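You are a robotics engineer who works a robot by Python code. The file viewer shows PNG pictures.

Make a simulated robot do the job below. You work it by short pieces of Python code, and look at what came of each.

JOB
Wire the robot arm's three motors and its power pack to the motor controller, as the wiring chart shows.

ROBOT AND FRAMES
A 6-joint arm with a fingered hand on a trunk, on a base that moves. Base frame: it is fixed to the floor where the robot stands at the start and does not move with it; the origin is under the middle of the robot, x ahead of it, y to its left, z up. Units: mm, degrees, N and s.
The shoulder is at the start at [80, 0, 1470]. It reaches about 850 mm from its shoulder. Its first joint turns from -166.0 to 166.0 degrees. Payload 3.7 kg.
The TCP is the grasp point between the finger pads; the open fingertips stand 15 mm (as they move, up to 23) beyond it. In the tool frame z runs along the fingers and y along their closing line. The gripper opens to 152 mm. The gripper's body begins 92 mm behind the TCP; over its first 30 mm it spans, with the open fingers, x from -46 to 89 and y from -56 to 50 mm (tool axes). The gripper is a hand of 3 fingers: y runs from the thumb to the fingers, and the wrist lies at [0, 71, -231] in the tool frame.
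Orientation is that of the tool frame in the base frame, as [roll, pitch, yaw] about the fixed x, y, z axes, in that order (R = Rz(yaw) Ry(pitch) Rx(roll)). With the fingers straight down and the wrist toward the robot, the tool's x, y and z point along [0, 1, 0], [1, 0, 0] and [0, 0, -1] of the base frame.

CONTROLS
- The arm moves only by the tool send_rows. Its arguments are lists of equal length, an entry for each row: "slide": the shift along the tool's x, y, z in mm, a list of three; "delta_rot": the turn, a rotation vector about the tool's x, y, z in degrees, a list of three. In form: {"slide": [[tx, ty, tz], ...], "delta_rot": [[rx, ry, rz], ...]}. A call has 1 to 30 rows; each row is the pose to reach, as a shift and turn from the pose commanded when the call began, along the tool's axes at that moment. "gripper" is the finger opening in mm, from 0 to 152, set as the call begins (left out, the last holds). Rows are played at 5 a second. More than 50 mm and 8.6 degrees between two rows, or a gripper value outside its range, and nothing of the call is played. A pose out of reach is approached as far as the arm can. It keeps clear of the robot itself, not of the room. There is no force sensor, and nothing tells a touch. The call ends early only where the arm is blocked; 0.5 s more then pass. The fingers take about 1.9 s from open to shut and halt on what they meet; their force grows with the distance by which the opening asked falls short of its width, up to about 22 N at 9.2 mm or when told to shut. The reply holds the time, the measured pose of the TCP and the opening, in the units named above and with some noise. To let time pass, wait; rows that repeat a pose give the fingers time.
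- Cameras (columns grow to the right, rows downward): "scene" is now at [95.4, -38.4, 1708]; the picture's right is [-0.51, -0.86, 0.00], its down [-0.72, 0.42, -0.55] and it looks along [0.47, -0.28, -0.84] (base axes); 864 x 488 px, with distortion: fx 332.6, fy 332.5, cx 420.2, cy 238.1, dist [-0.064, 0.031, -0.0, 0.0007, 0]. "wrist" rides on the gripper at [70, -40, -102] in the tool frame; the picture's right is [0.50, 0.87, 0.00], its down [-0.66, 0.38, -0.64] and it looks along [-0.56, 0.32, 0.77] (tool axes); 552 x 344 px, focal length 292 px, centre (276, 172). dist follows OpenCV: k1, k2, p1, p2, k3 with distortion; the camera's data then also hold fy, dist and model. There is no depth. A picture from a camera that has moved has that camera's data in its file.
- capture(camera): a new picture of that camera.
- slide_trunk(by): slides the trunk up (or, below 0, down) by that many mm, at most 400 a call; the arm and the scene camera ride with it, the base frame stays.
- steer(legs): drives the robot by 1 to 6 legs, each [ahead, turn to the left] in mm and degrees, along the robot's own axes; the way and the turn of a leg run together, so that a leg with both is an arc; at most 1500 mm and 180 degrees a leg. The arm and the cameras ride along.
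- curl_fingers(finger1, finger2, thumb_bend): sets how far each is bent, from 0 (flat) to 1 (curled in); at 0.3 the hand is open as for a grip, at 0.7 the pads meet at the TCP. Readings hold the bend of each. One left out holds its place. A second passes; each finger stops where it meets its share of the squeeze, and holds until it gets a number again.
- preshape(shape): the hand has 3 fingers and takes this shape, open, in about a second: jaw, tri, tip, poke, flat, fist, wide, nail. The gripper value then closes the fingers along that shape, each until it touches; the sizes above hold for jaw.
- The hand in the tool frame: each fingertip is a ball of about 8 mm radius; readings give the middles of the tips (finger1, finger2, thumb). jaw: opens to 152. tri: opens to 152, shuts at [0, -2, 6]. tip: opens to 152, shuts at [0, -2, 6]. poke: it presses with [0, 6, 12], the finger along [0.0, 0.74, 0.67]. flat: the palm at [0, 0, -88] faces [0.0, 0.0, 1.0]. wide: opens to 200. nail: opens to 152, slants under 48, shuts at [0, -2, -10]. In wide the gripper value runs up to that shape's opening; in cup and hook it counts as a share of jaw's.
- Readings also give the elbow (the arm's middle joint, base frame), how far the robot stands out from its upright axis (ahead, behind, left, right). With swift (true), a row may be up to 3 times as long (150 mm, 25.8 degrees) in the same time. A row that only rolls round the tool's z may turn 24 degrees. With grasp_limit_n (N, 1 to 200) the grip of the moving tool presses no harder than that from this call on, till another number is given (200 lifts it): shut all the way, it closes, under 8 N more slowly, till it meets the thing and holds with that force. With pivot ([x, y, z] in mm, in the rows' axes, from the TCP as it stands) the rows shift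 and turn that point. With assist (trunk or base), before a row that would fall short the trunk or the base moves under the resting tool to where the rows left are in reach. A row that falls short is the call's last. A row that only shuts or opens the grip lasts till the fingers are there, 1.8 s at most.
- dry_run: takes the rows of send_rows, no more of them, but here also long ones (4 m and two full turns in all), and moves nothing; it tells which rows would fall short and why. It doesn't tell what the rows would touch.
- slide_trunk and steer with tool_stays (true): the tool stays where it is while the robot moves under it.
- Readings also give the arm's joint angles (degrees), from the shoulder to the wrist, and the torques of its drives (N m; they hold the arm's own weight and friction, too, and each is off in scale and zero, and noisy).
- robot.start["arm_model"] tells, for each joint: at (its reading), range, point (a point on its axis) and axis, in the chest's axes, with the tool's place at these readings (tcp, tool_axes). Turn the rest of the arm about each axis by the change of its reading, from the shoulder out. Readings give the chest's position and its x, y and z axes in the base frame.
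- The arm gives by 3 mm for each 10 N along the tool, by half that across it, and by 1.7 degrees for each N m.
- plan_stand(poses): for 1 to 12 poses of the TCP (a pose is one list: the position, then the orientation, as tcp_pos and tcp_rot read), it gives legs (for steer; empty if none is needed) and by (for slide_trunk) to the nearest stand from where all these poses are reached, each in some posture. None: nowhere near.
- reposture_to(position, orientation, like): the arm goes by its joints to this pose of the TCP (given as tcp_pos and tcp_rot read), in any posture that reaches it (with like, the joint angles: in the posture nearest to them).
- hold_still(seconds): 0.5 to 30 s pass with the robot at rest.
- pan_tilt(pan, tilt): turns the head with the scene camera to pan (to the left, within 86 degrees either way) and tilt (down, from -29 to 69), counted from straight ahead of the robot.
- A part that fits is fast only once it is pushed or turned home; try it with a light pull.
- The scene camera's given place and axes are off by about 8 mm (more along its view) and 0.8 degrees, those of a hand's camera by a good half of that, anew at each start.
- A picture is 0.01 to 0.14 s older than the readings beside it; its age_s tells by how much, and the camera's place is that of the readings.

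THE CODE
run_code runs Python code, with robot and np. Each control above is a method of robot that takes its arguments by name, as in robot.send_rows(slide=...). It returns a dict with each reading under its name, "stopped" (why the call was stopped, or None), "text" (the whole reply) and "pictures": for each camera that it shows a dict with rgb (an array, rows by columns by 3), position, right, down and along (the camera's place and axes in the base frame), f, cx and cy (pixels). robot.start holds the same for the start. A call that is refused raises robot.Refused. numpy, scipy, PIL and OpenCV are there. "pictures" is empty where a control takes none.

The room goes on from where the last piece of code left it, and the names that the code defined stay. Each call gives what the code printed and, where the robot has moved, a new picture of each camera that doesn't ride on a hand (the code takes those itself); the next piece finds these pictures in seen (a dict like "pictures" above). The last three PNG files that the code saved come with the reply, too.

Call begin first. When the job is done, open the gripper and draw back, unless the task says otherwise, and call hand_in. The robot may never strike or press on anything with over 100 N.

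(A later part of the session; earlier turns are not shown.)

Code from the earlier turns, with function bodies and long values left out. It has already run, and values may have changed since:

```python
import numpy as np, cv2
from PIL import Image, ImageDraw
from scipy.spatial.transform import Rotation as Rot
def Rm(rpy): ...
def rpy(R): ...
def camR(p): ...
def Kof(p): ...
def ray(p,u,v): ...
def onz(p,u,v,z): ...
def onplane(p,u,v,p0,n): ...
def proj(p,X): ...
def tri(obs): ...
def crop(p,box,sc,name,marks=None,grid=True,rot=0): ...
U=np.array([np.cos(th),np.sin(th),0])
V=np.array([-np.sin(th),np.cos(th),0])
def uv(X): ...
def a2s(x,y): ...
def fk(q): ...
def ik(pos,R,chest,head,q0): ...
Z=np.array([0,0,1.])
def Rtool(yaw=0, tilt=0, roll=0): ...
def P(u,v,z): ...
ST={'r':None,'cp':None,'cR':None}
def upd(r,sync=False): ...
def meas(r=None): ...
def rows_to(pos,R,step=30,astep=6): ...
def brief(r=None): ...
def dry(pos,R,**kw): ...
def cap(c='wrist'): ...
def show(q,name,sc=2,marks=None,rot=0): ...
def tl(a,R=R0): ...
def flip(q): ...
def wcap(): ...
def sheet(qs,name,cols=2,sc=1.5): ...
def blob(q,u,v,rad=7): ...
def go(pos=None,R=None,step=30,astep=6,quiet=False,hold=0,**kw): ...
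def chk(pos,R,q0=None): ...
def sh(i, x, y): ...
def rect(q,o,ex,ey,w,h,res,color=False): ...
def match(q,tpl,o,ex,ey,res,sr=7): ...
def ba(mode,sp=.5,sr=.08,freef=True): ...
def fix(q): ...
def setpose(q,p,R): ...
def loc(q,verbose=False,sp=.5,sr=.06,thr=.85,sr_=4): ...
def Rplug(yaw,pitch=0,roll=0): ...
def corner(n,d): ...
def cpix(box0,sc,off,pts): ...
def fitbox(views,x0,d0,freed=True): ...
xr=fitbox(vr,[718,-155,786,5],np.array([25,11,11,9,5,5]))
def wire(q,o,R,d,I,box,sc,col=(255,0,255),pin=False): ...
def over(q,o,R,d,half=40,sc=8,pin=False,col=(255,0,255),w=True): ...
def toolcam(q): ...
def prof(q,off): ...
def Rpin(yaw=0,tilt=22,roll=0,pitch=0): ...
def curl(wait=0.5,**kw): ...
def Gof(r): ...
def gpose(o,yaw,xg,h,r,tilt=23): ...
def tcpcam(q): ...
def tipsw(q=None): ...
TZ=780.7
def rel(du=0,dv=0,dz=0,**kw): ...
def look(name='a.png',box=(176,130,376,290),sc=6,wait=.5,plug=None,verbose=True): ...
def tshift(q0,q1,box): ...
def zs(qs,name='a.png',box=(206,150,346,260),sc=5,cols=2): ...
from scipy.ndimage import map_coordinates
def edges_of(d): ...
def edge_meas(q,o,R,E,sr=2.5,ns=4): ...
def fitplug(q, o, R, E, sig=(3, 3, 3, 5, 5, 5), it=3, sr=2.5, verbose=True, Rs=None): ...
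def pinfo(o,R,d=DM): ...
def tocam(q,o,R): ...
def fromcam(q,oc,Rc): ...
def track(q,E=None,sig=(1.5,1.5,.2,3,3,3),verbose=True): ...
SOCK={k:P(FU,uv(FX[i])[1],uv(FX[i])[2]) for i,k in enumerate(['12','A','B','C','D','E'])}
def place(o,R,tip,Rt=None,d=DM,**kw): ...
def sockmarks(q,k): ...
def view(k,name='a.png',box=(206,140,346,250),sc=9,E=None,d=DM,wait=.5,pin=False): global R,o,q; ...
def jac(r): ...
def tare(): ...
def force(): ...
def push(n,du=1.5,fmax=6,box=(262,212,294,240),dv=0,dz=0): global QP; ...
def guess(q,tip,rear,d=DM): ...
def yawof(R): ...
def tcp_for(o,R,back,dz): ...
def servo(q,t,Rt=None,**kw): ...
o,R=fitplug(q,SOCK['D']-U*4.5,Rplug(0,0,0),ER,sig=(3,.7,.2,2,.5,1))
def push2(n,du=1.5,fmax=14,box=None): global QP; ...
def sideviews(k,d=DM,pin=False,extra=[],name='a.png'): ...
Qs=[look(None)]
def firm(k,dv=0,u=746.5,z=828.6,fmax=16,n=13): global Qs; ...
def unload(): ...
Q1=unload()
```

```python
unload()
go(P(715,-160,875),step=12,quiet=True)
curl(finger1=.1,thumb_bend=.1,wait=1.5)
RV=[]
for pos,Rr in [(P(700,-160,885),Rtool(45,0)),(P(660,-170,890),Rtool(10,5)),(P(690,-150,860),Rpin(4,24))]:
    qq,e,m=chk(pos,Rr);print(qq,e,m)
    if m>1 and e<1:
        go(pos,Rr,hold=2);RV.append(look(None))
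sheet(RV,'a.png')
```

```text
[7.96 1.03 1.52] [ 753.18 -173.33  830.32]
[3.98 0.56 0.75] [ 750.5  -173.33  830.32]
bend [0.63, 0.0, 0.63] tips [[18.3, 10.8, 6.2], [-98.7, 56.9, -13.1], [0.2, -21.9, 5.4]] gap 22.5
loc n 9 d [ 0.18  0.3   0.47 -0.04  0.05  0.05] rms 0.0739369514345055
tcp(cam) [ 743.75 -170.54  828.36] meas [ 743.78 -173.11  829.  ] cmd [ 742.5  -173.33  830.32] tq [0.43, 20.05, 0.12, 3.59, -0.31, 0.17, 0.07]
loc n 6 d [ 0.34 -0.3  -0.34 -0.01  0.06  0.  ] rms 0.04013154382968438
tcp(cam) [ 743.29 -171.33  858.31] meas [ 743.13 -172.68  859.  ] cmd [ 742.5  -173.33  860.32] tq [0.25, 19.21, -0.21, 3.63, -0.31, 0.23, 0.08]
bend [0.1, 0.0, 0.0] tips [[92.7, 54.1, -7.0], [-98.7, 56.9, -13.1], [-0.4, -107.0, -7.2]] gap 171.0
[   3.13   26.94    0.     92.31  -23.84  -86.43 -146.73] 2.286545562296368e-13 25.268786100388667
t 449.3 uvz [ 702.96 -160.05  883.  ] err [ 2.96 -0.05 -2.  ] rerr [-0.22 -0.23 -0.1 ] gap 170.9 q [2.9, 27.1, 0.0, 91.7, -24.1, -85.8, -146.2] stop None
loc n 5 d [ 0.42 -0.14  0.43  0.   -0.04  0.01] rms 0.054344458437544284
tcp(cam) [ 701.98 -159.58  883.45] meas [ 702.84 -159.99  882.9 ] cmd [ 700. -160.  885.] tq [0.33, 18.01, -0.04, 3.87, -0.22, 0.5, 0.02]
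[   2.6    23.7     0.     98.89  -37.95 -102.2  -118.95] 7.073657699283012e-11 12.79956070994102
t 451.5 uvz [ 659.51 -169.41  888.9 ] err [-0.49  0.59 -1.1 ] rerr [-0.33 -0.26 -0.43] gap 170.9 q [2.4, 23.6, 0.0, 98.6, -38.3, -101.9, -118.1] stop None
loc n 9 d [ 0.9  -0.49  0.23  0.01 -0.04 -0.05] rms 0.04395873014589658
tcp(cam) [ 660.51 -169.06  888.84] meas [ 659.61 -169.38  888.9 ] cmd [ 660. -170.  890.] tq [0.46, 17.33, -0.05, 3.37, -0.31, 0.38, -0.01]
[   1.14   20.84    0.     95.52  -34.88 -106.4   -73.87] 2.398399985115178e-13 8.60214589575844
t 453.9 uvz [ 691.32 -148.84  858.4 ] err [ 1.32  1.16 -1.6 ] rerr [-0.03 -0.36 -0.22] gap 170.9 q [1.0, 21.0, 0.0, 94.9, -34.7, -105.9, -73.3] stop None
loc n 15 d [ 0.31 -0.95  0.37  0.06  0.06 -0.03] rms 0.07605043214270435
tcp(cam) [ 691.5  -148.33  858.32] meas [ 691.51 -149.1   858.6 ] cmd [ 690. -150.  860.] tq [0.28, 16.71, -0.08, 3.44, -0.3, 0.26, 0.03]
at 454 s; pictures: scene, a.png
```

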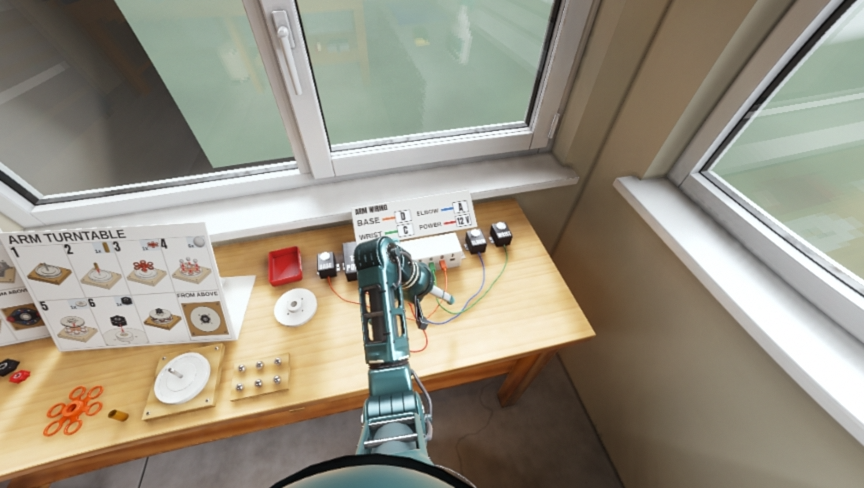

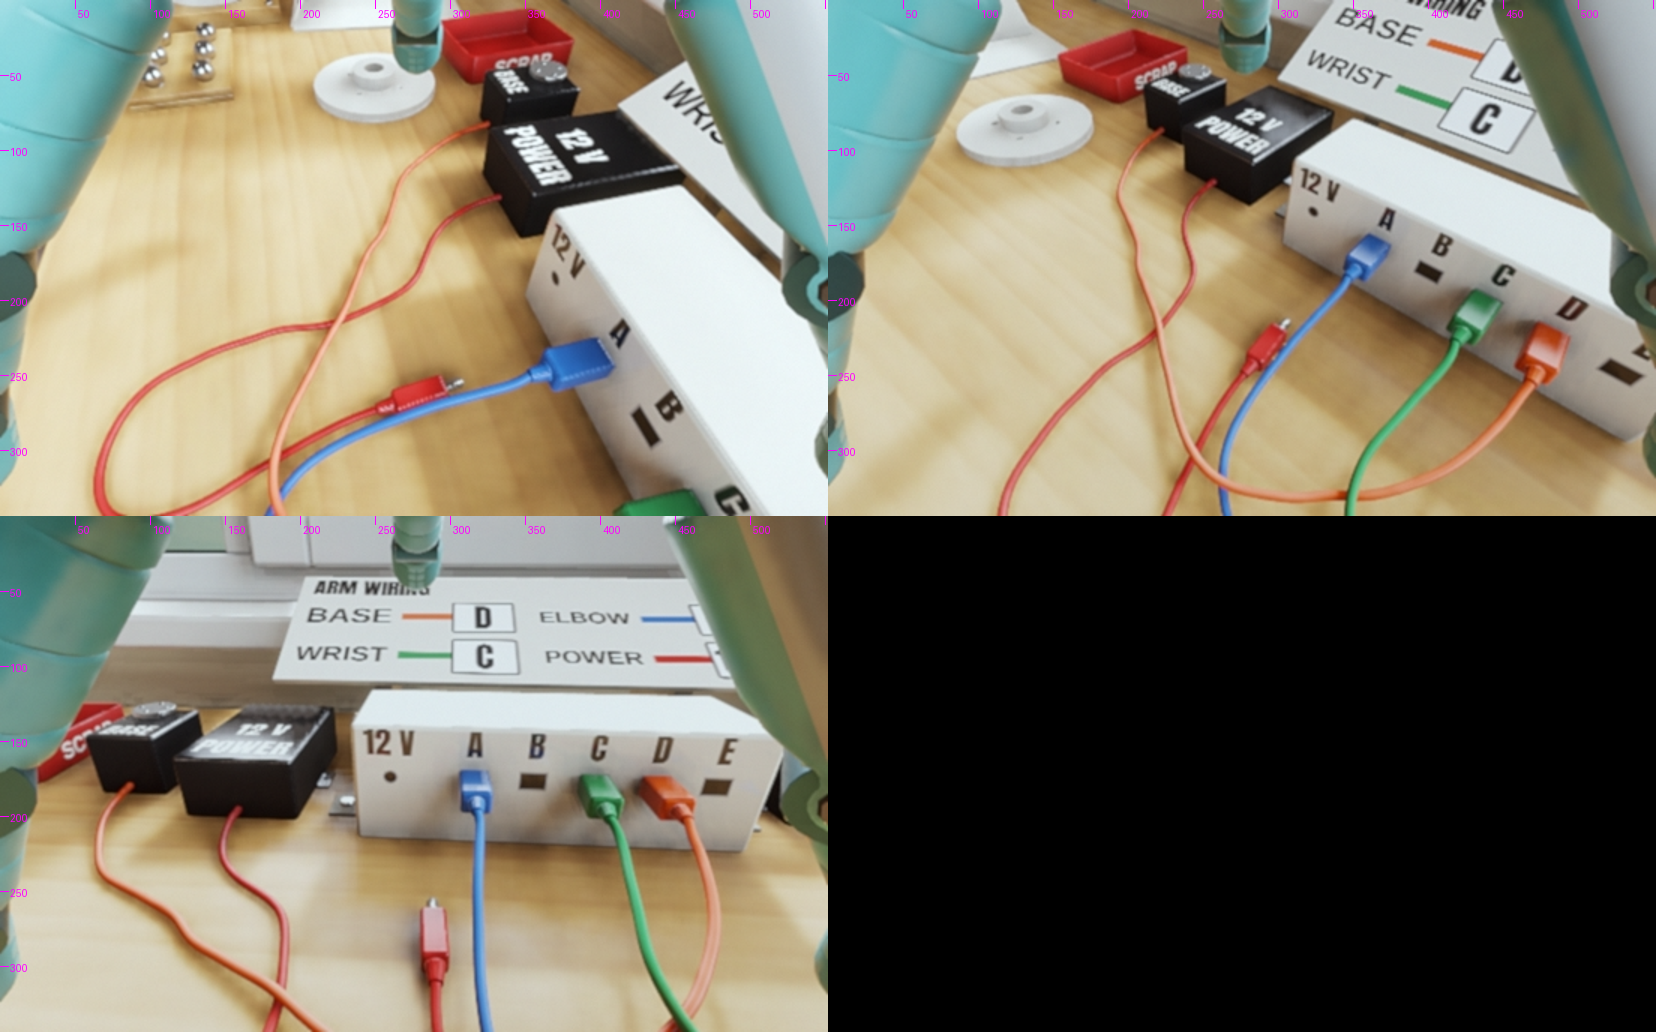

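```python
DR=np.array([24.2,9.5,9.4,11.,4.8,4.8])
def edges_red(d):
    L,W,H,l,w,h=d
    return {'bl':([-L,W/2-1.2,-H/2],[-L,W/2-2,-H/2]),'br':([-L,-W/2+1.2,-H/2],[-L,-W/2+2,-H/2]),
     'rl':([-L,W/2,-H/2+1.5],[-L,W/2,-.5]),'rr':([-L,-W/2,-H/2+1.5],[-L,-W/2,-.5]),'rt':([-L+.5,W/2-2,H/2],[-L+.5,-W/2+2,H/2]),
     'tl':([-1,W/2,H/2-.5],[-7,W/2,H/2-.5]),'tr':([-1,-W/2,H/2-.5],[-7,-W/2,H/2-.5]),'ft':([-.3,W/2-1.5,H/2],[-.3,-W/2+1.5,H/2])}
ERD=edges_red(DR)
orr,Rr_=fitplug(RV[2],P(xr[0],xr[1],TZ+4.7),Rplug(xr[3]),ERD,sig=(2,2,.1,.3,.3,2));print(pinfo(orr,Rr_,DR))
Image.fromarray(np.hstack([over(t,orr,Rr_,DR,35,8,pin=True,col=(0,0,255)) for t in RV])).save('b.png')
curl(finger1=.6,thumb_bend=.6,wait=1.5);curl(finger1=.645,thumb_bend=.645)
t,Rt=tcp_for(orr,Rr_,11.5,0)
servo(RV[2],t+V*16+Z*35,Rt,step=8);Qs=[look(None)];tare()
servo(Qs[-1],t+V*16+Z*13,step=5);Qs.append(look(None));print(force())
servo(Qs[-1],t+V*7+Z*12,step=3);Qs.append(look(None));print(force())
servo(Qs[-1],t+Z*11,step=3);Qs.append(look(None));print(force())
zs(Qs,cols=2,sc=3.5,box=(176,120,396,320))
```

```text
fit [ 1.19  0.4   0.    0.03  0.02 -0.93] {'bl': (1.34, 7), 'br': (0.87, 6), 'rl': (0.65, 41), 'rr': (-0.93, 59), 'rt': (-0.01, 72), 'tl': (0.71, 59), 'tr': (-1.27, 48), 'ft': (0.07, 25)}
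front [ 719.02 -154.77  785.4 ] tip [ 730.01 -154.26  785.4 ] yaw,pitch,roll [2.67 0.02 0.03]
bend [0.6, 0.0, 0.6] tips [[24.2, 14.0, 6.0], [-98.7, 56.9, -13.1], [-0.4, -32.2, 9.0]] gap 36.6
bend [0.64, 0.0, 0.64] tips [[16.2, 9.7, 5.2], [-98.7, 56.9, -13.1], [0.3, -20.6, 7.0]] gap 19.4
t 459.9 uvz [ 706.65 -139.4   835.4 ] err [ 0.64  1.17 -1.78] rerr [-0.01 -0.04  0.03] gap 19.3 q [-0.7, 23.6, 0.0, 85.8, -34.9, -103.2, -67.9] stop None
loc n 9 d [ 0.1   0.24  0.35  0.01 -0.06  0.02] rms 0.06336489526978005
tcp(cam) [ 707.94 -138.91  835.52] meas [ 707.19 -139.45  835.5 ] cmd [ 706.01 -140.57  837.18] tq [0.25, 17.12, 0.0, 3.56, -0.32, 0.21, 0.07]
t 461.9 uvz [ 708.18 -140.3   814.9 ] err [ 2.59  0.27 -0.26] rerr [-0.01 -0.04  0.03] gap 19.3 q [-0.7, 22.9, 0.0, 82.2, -34.4, -99.6, -65.4] stop None
loc n 8 d [-0.33 -0.17 -1.04  0.06 -0.02 -0.03] rms 0.06816490638177601
tcp(cam) [ 707.13 -138.86  813.83] meas [ 708.3  -140.37  815.  ] cmd [ 705.59 -140.57  815.16] tq [0.15, 17.3, -0.07, 3.59, -0.33, 0.2, 0.05]
[-0.17  0.11  0.42]
t 463.4 uvz [ 708.66 -148.83  812.7 ] err [ 2.69  0.79 -1.13] rerr [-0.01 -0.04  0.03] gap 19.2 q [0.4, 23.1, 0.0, 81.6, -34.2, -98.6, -66.0] stop None
loc n 8 d [ 0.1  -0.33 -0.15  0.08 -0.09  0.1 ] rms 0.48618722541550585
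tcp(cam) [ 708.75 -147.27  812.08] meas [ 708.79 -148.89  812.6 ] cmd [ 705.97 -149.62  813.83] tq [0.37, 17.18, -0.08, 3.61, -0.36, 0.22, 0.1]
[ 0.04 -0.18  0.08]
t 464.9 uvz [ 706.12 -157.01  812.2 ] err [ 1.38  0.25 -1.05] rerr [-0.01 -0.04  0.03] gap 18.7 q [1.4, 22.9, 0.0, 81.8, -34.0, -98.1, -67.0] stop None
loc n 7 d [ 0.44  0.03  0.38 -0.03 -0.06 -0.01] rms 0.0565570986254992
tcp(cam) [ 706.51 -155.13  812.17] meas [ 705.98 -157.26  812.1 ] cmd [ 704.74 -157.26  813.25] tq [0.28, 16.87, -0.02, 3.61, -0.36, 0.16, 0.1]
[-0.22 -0.13  0.08]
at 465 s; pictures: scene, b.png, a.png
```

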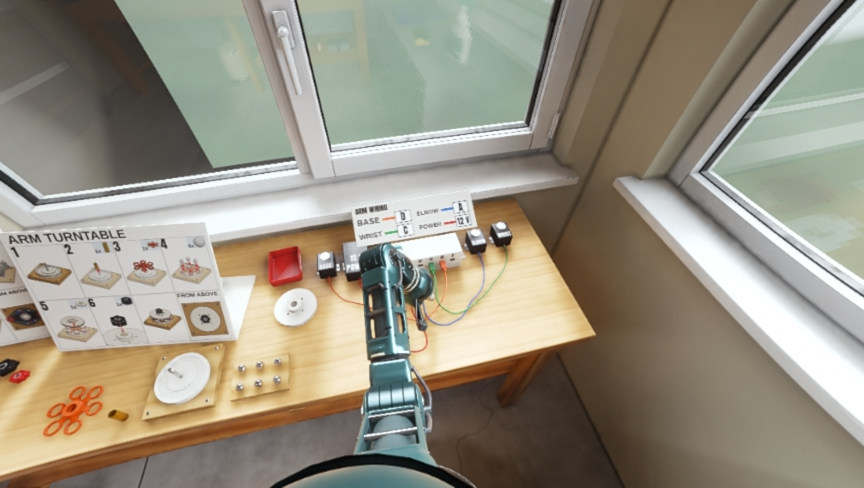

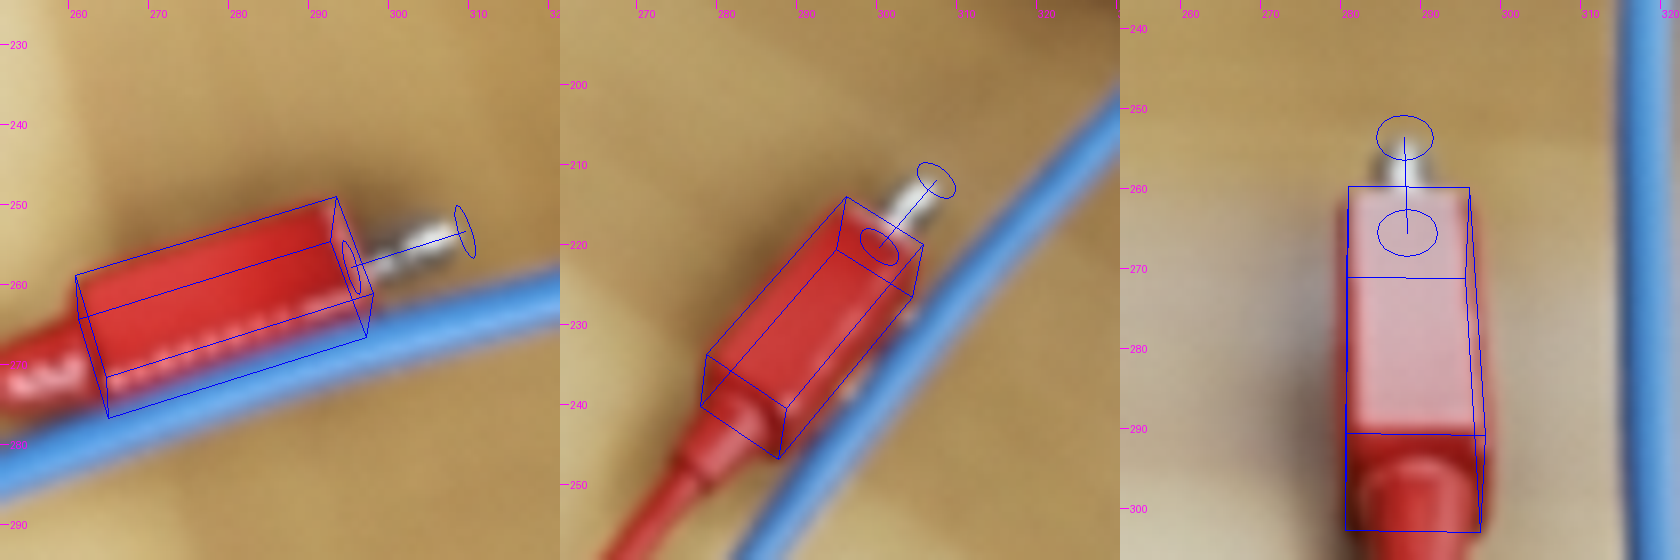

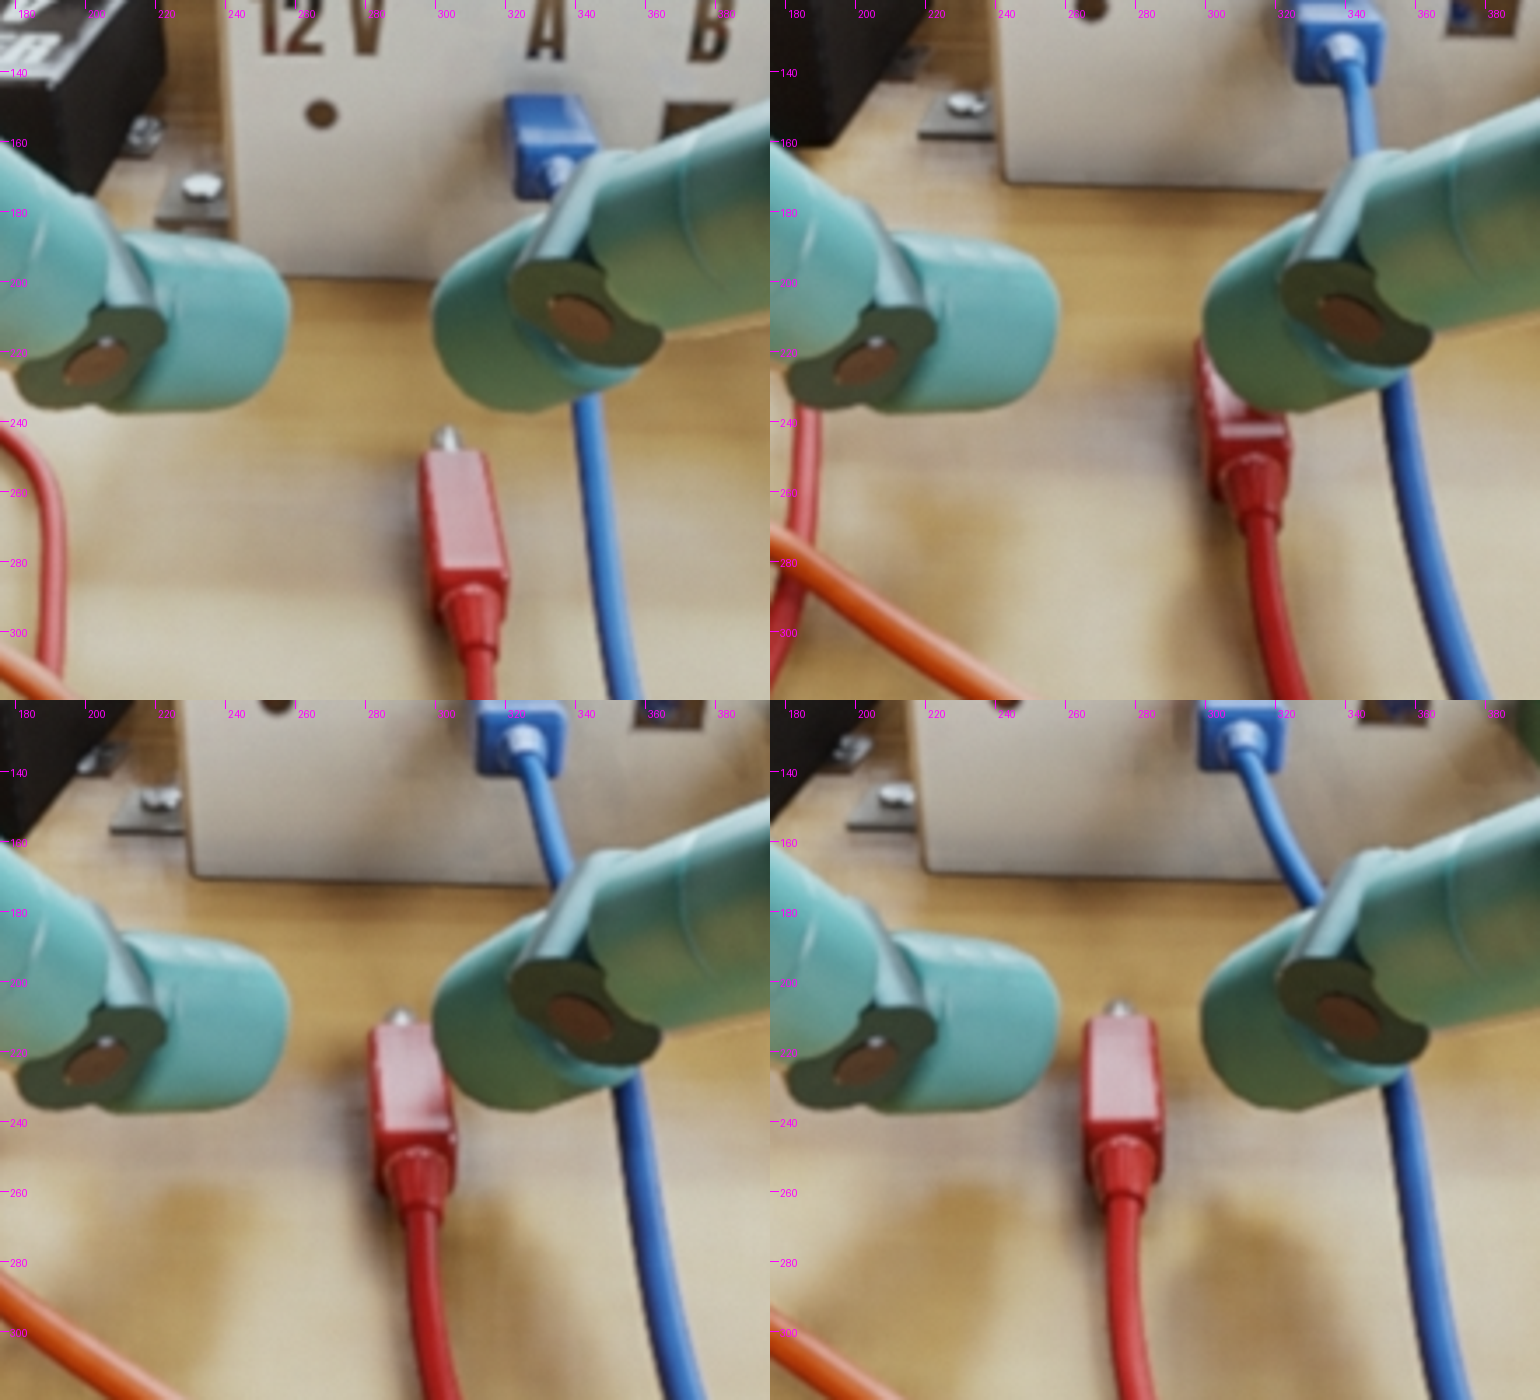

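```python
DR=np.array([24.3,10.4,10.2,11.,5,5]);ERD=edges_red(DR)
q=Qs[-1];orr,Rr_=fitplug(q,P(718.5,-155,TZ+5.1),Rplug(3),ERD,sig=(2,2,.1,.3,.3,2));print(pinfo(orr,Rr_,DR))
servo(q,tcp_for(orr,Rr_,11,2.5)[0]+V*.3,step=3);q=look(None);tare()
orr,Rr_=fitplug(q,orr,Rr_,ERD,sig=(2,2,.1,.3,.3,2));print(pinfo(orr,Rr_,DR))
for i in range(6):
    rel(dz=-.7,quiet=True);q=look(None);F=force();print(F)
    if F[2]<-.9: break
orr,Rr_=fitplug(q,orr,Rr_,ERD,sig=(2,2,.1,.3,.3,2));print(pinfo(orr,Rr_,DR))
I=crop(q,(176,130,376,290),6,None);wire(q,orr,Rr_,DR,I,(176,130),6,col=(0,0,255),pin=True);I.save('a.png')
```

```text
fit [-0.34 -0.78 -0.05 -0.08  0.06 -2.14] {'bl': (-0.89, 7), 'br': (-0.27, 26), 'rl': (-0.19, 43), 'rr': (0.35, 71), 'rt': (0.02, 76), 'tl': (0.37, 56), 'tr': (-1.34, 20), 'ft': (-0.61, 24)}
front [ 718.2  -155.79  785.75] tip [ 729.2  -155.63  785.74] yaw,pitch,roll [ 0.86  0.06 -0.08]
t 466.5 uvz [ 708.23 -157.42  802.6 ] err [ 2.8  -0.03 -1.47] rerr [-0.01 -0.04  0.03] gap 18.7 q [1.4, 23.0, 0.0, 79.6, -33.9, -96.4, -65.8] stop None
loc n 7 d [ 0.22  0.71  0.14 -0.    0.01  0.04] rms 0.04706123847489259
tcp(cam) [ 707.8  -155.16  803.07] meas [ 708.26 -157.51  802.9 ] cmd [ 705.43 -157.38  804.07] tq [0.29, 17.01, -0.21, 3.73, -0.33, 0.21, 0.1]
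fit [ 0.01  0.4  -0.08 -0.09  0.03  0.82] {'bl': (-0.19, 9), 'br': (-0.24, 27), 'rl': (-0.23, 57), 'rr': (0.24, 75), 'rt': (-0.05, 87), 'tl': (0.82, 55), 'tr': (-0.91, 18), 'ft': (-0.36, 23)}
front [ 718.2  -155.39  785.67] tip [ 729.2  -155.07  785.65] yaw,pitch,roll [ 1.67  0.09 -0.17]
loc n 7 d [-0.5  -0.17 -0.15 -0.05 -0.02  0.03] rms 0.0533242297661188
tcp(cam) [ 707.82 -155.04  802.13] meas [ 708.17 -156.18  802.7 ] cmd [ 705.43 -157.38  803.37] tq [0.28, 16.44, 0.02, 3.51, -0.34, 0.13, 0.05]
[-0.23 -0.12 -0.69]
loc n 7 d [-0.26  0.46 -0.4   0.   -0.   -0.01] rms 0.07759964497334391
tcp(cam) [ 707.81 -155.    801.07] meas [ 709.01 -156.56  802.2 ] cmd [ 705.43 -157.38  802.67] tq [0.4, 16.63, -0.06, 3.6, -0.38, 0.15, 0.12]
[-0.12 -0.31 -0.48]
loc n 7 d [-0.24  0.44 -0.42 -0.01 -0.01 -0.01] rms 0.0785228257473659
tcp(cam) [ 707.85 -155.01  801.07] meas [ 709.01 -156.56  802.2 ] cmd [ 705.43 -157.38  801.97] tq [0.48, 16.86, 0.01, 3.61, -0.36, 0.14, 0.07]
[-0.29 -0.15 -0.14]
loc n 7 d [-0.58 -0.13  0.77 -0.02  0.    0.04] rms 0.07565009838440274
tcp(cam) [ 706.57 -155.59  800.06] meas [ 707.57 -157.3   800.2 ] cmd [ 705.43 -157.38  801.27] tq [0.42, 16.54, -0.06, 3.38, -0.33, 0.1, 0.05]
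[-0.3  -0.15 -0.79]
loc n 7 d [-0.45 -0.21  0.79  0.01  0.05  0.05] rms 0.06936435996361903
tcp(cam) [ 706.74 -155.65  799.81] meas [ 707.69 -157.37  800.  ] cmd [ 705.43 -157.38  800.57] tq [0.04, 15.48, -0.12, 3.02, -0.27, 0.26, 0.08]
[ 1.04 -0.48 -3.36]
fit [ 0.14 -0.19 -0.12 -0.05 -0.03 -0.61] {'bl': (0.41, 9), 'br': (-0.26, 29), 'rl': (-0.26, 61), 'rr': (0.29, 71), 'rt': (-0.22, 82), 'tl': (0.49, 45), 'tr': (-1.13, 15), 'ft': (-0.65, 23)}
front [ 718.34 -155.57  785.56] tip [ 729.34 -155.37  785.54] yaw,pitch,roll [ 1.06  0.06 -0.22]
at 472 s; pictures: scene, a.png
```

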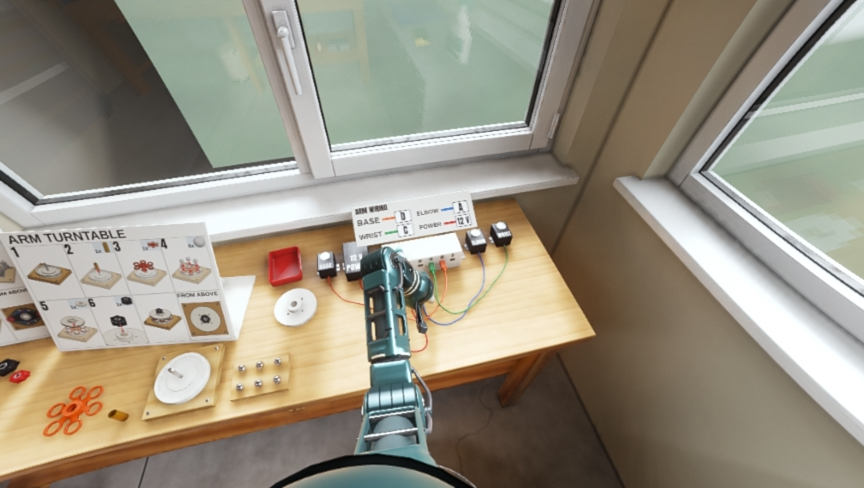

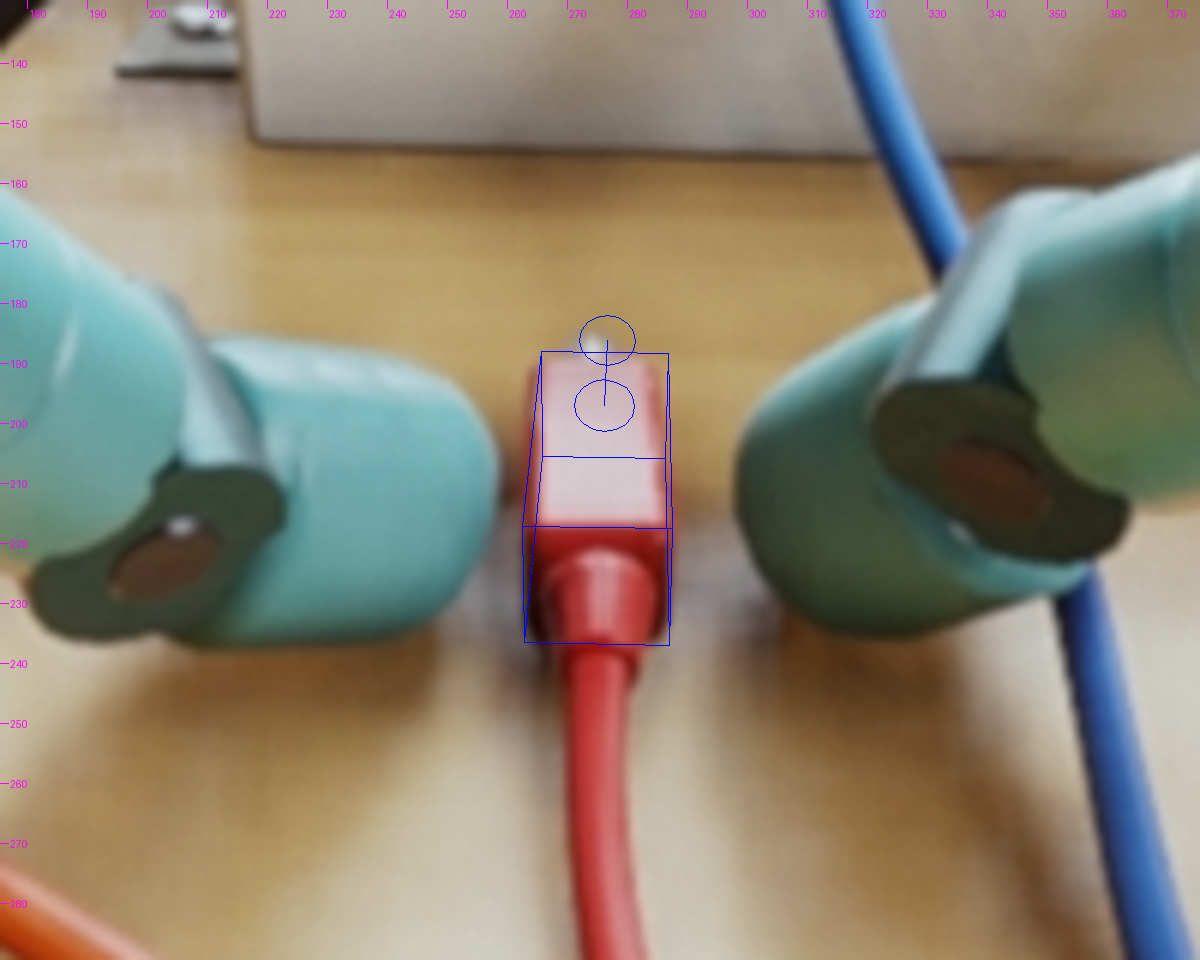

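```python
rel(0.3,1.3,1.6,quiet=True);rel(dz=-1.1,quiet=True)
qs=[look(None)];print(force())
curl(finger1=.692,thumb_bend=.689,wait=0);qs.append(look(None,wait=1.5));print(ST['r']['fingertips'],force())
rel(dz=6,step=2,quiet=True);qs.append(look(None))
rel(0,10,6,step=3,quiet=True);qs.append(look(None,wait=1));print(ST['r']['fingertips'])
zs(qs)
```

```text
loc n 7 d [ 0.09  0.52 -0.53  0.05  0.02  0.03] rms 0.07113622245685677
tcp(cam) [ 707.9  -153.74  799.95] meas [ 708.01 -154.98  801.6 ] cmd [ 705.73 -156.08  801.07] tq [0.44, 16.68, -0.08, 3.67, -0.33, 0.19, 0.08]
[ 0.   -0.14 -0.49]
bend [0.67, 0.0, 0.68] tips [[10.8, 6.6, 8.2], [-98.7, 56.9, -13.1], [0.3, -13.0, 6.2]] gap 7.2
loc n 9 d [ 0.07  0.53 -0.46  0.1   0.02  0.05] rms 0.07735416067372505
tcp(cam) [ 707.6  -153.83  800.08] meas [ 707.75 -155.16  801.7 ] cmd [ 705.73 -156.08  801.07] tq [0.07, 16.72, -0.06, 3.55, -0.27, 0.21, 0.08]
[[10.8, 6.6, 8.2], [-98.7, 56.9, -13.1], [-0.3, -13.1, 6.1]] [ 0.16  0.15 -0.65]
loc n 9 d [-0.44 -0.22  0.16  0.03  0.01  0.07] rms 0.06846795404554681
tcp(cam) [ 707.43 -154.17  806.15] meas [ 708.49 -154.83  805.9 ] cmd [ 705.73 -156.08  807.07] tq [0.3, 17.62, -0.06, 3.75, -0.36, 0.32, 0.11]
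loc n 7 d [ 0.44 -0.54  0.49  0.03 -0.03  0.01] rms 0.05907904290426745
tcp(cam) [ 707.78 -144.28  811.73] meas [ 707.3  -145.69  811.7 ] cmd [ 705.73 -146.08  813.07] tq [0.29, 17.42, -0.03, 3.73, -0.32, 0.23, 0.08]
[[10.8, 6.6, 8.2], [-98.7, 56.9, -13.1], [-0.3, -13.1, 6.1]]
at 479 s; pictures: scene, a.png
```

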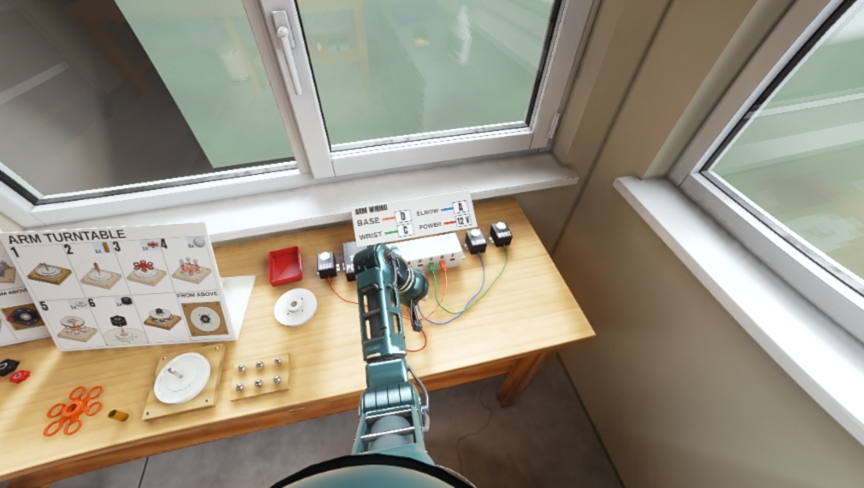

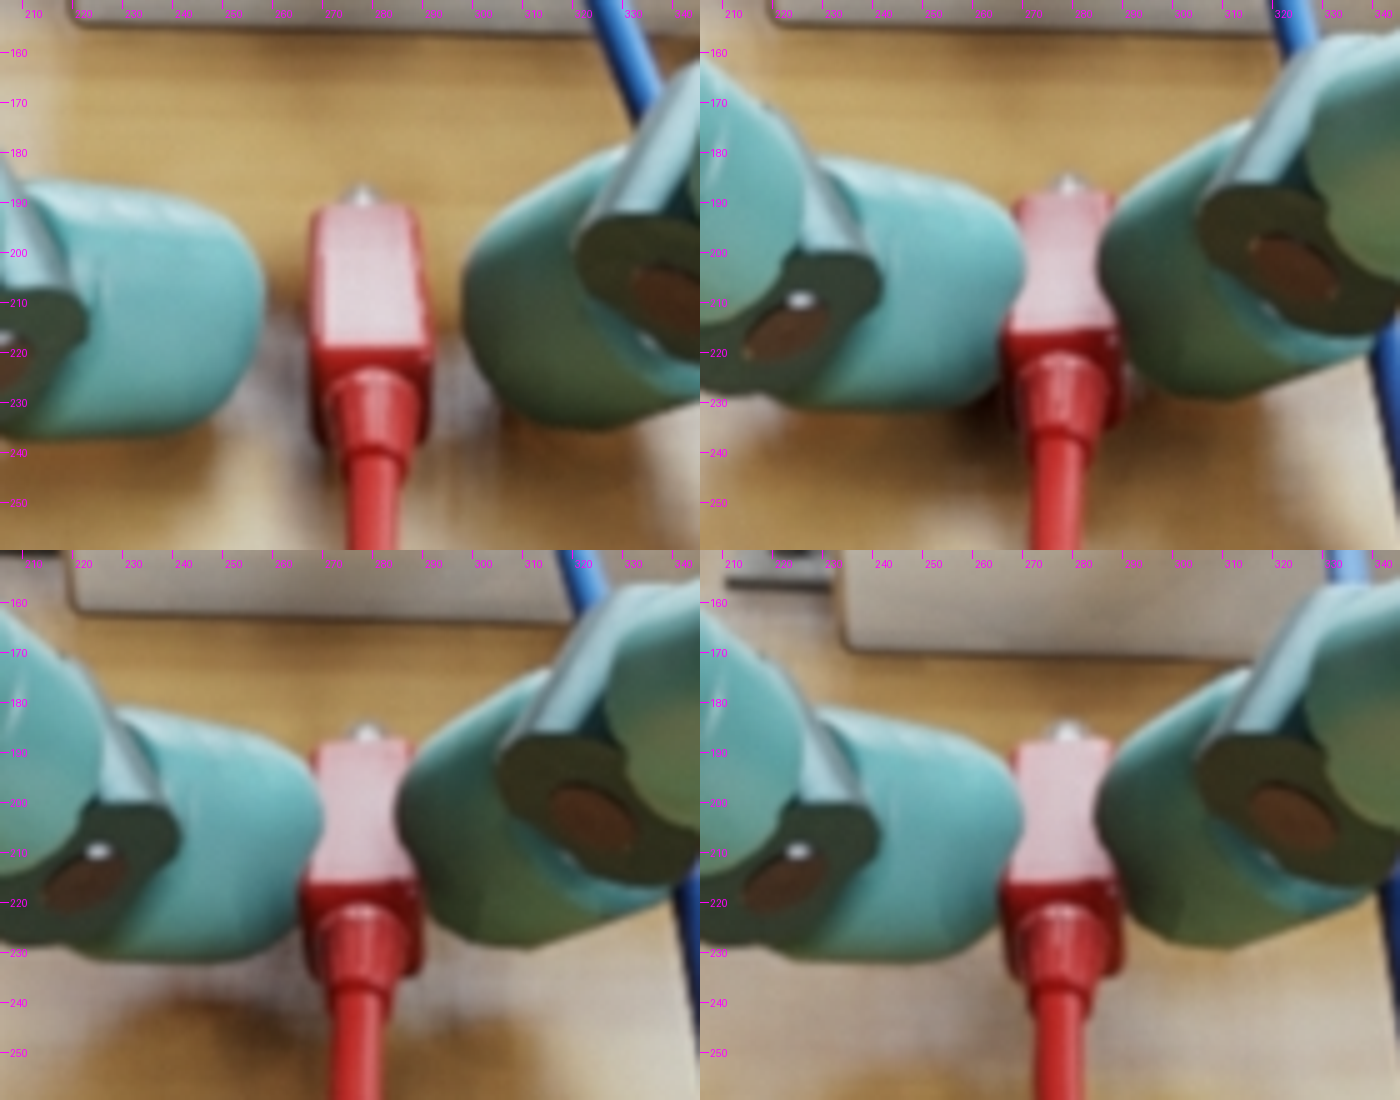

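```python
ERD2={k:ERD[k] for k in('bl','br','rl','rr','rt','ft')}
def pincentre(q,o,R):
    c=proj(q,o+R@np.array([8.2,0,1.2]))[0];im=q['rgb'].astype(float)
    xs=np.arange(-7,7.01,.1);best=[]
    for dx in np.arange(-3,3.01,.1):
        pr=np.mean([[map_coordinates(im[...,ch],[np.full_like(xs,c[1]+e),c[0]+dx+xs],order=1) for ch in range(3)] for e in(-.5,0,.5)],0)
        best.append((np.abs(pr-pr[:,::-1]).mean(),dx))
    return c,min(best)
def fitred(q,o,R,sig,Rs=None):
    o,R=fitplug(q,o,R,ERD2,sig=sig,Rs=Rs)
    c,(s,dx)=pincentre(q,o,R);print('pin at',c,'dx',round(dx,2),'sym',round(s,1))
    dist=np.linalg.norm(o+R[:,0]*8-q['position']);dy=-dx*dist/292.1
    piv=o-R[:,0]*DR[0];dR=Rot.from_rotvec(Z*dy/(DR[0]+8.2)).as_matrix()
    return piv+dR@(o-piv),dR@R
o0,R0_=fitred(qs[0],P(718.3,-155.3,TZ+5.1),Rplug(3.3),(2,2,.1,.3,.3,.3));print(pinfo(o0,R0_,DR))
oc,Rc=tocam(qs[0],o0,R0_)
o1,R1=fromcam(qs[3],oc,Rc);o1=o1+R1[:,0]*2+Z*.3;R1=R1@Rot.from_rotvec([0,0,-.04]).as_matrix()
def rayax(q,o):
    v=o-q['position'];v/=np.linalg.norm(v);a=np.cross(v,Z);a/=np.linalg.norm(a);return np.array([a,np.cross(v,a),v]).T
o1,R1=fitred(qs[3],o1,R1,(1.5,1.5,.5,2,2,.3),rayax(qs[3],o1));print(pinfo(o1,R1,DR));IH=tocam(qs[3],o1,R1);print(IH[0],oc)
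Image.fromarray(np.hstack([over(qs[0],o0,R0_,DR,32,10,True,(0,0,255)),over(qs[3],o1,R1,DR,32,10,True,(0,0,255))])).save('b.png')
def viewr(name='a.png',box=(226,150,326,245),sc=11):
    global q,o,R
    q=look(None);o,R=fromcam(q,*IH);print(pinfo(o,R,DR),'tip-socket',uv(o+R[:,0]*DR[3]-SOCK['12']),'moved in hand',tshift(qs[3],q,(268,212,288,238)),tshift(qs[3],q,(272,186,285,197)))
    if name:
        I=crop(q,box,sc,None,marks=proj(q,SOCK['12']));wire(q,o,R,DR,I,box,sc,col=(0,255,0),pin=True);I.save(name)
place(o1,R1,P(732,-130,815),Rplug(0,0,0)@Rot.from_rotvec([np.arctan2(R1[2,1],R1[2,2]),0,0]).as_matrix(),d=DR,step=5,astep=2)
viewr(None)
place(o,R,SOCK['12']-U*25,d=DR,step=5)
viewr();show(q,'c.png')
```

```text
fit [-0.12  0.56 -0.01  0.01 -0.22 -0.  ] {'bl': (-0.13, 11), 'br': (-0.09, 14), 'rl': (-0.16, 56), 'rr': (0.15, 57), 'rt': (-0.13, 85), 'ft': (0.19, 18)}
pin at [278.03 187.99] dx 0.0 sym 6.3
front [ 718.15 -154.74  785.79] tip [ 729.13 -154.11  785.84] yaw,pitch,roll [ 3.3  -0.22  0.01]
fit [ 0.3   0.12  0.39 -5.05 -0.16  0.03] {'bl': (-0.07, 13), 'br': (-0.13, 62), 'rl': (-0.12, 66), 'rr': (0.17, 54), 'rt': (-0.09, 83), 'ft': (-0.08, 41)}
pin at [278.93 185.8 ] dx 0.1 sym 4.6
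front [ 720.32 -145.49  797.59] tip [ 731.32 -145.31  797.67] yaw,pitch,roll [ 0.93 -0.44 -4.98]
[  1.73  12.29 146.29] [  1.41  13.31 144.26]
t 480.7 uvz [ 709.3  -129.83  828.6 ] err [ 2.78  0.53 -2.  ] rerr [ 0.09 -0.12 -0.07] gap 7.0 q [-2.2, 24.3, 0.0, 83.5, -35.0, -103.6, -65.3] stop None
loc n 7 d [ 0.3  -0.19  0.32 -0.06 -0.02  0.06] rms 0.08967568769652395
tcp(cam) [ 709.82 -128.83  829.36] meas [ 709.32 -130.24  828.6 ] cmd [ 706.52 -130.36  830.6 ] tq [0.28, 17.45, 0.07, 3.44, -0.28, 0.24, 0.09]
front [ 722.21 -130.23  815.1 ] tip [ 733.21 -130.25  815.08] yaw,pitch,roll [-0.07  0.1  -4.9 ] tip-socket [-47.59  -0.11  -4.36] moved in hand (array([0.3 , 0.04], dtype=float32), 0.98) (array([-0.22, -0.4 ], dtype=float32), 0.97)
t 482.5 uvz [ 732.09 -130.58  834.5 ] err [ 2.97 -0.33 -0.46] rerr [ 0.09 -0.12 -0.07] gap 7.0 q [-2.2, 28.3, 0.0, 77.6, -34.7, -102.0, -64.2] stop None
loc n 7 d [-0.3  -0.74  0.17 -0.02  0.02  0.01] rms 0.06720834487574204
tcp(cam) [ 730.83 -129.06  833.6 ] meas [ 731.77 -130.57  834.6 ] cmd [ 729.11 -130.24  834.96] tq [0.22, 18.1, -0.04, 3.85, -0.36, 0.18, 0.1]
front [ 743.2  -130.46  819.33] tip [ 754.2  -130.48  819.31] yaw,pitch,roll [-0.08  0.15 -4.9 ] tip-socket [-26.6   -0.35  -0.14] moved in hand (array([0.12, 0.11], dtype=float32), 0.99) (array([-0.04, -0.35], dtype=float32), 0.94)
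at 483 s; pictures: scene, b.png, a.png, c.png
```

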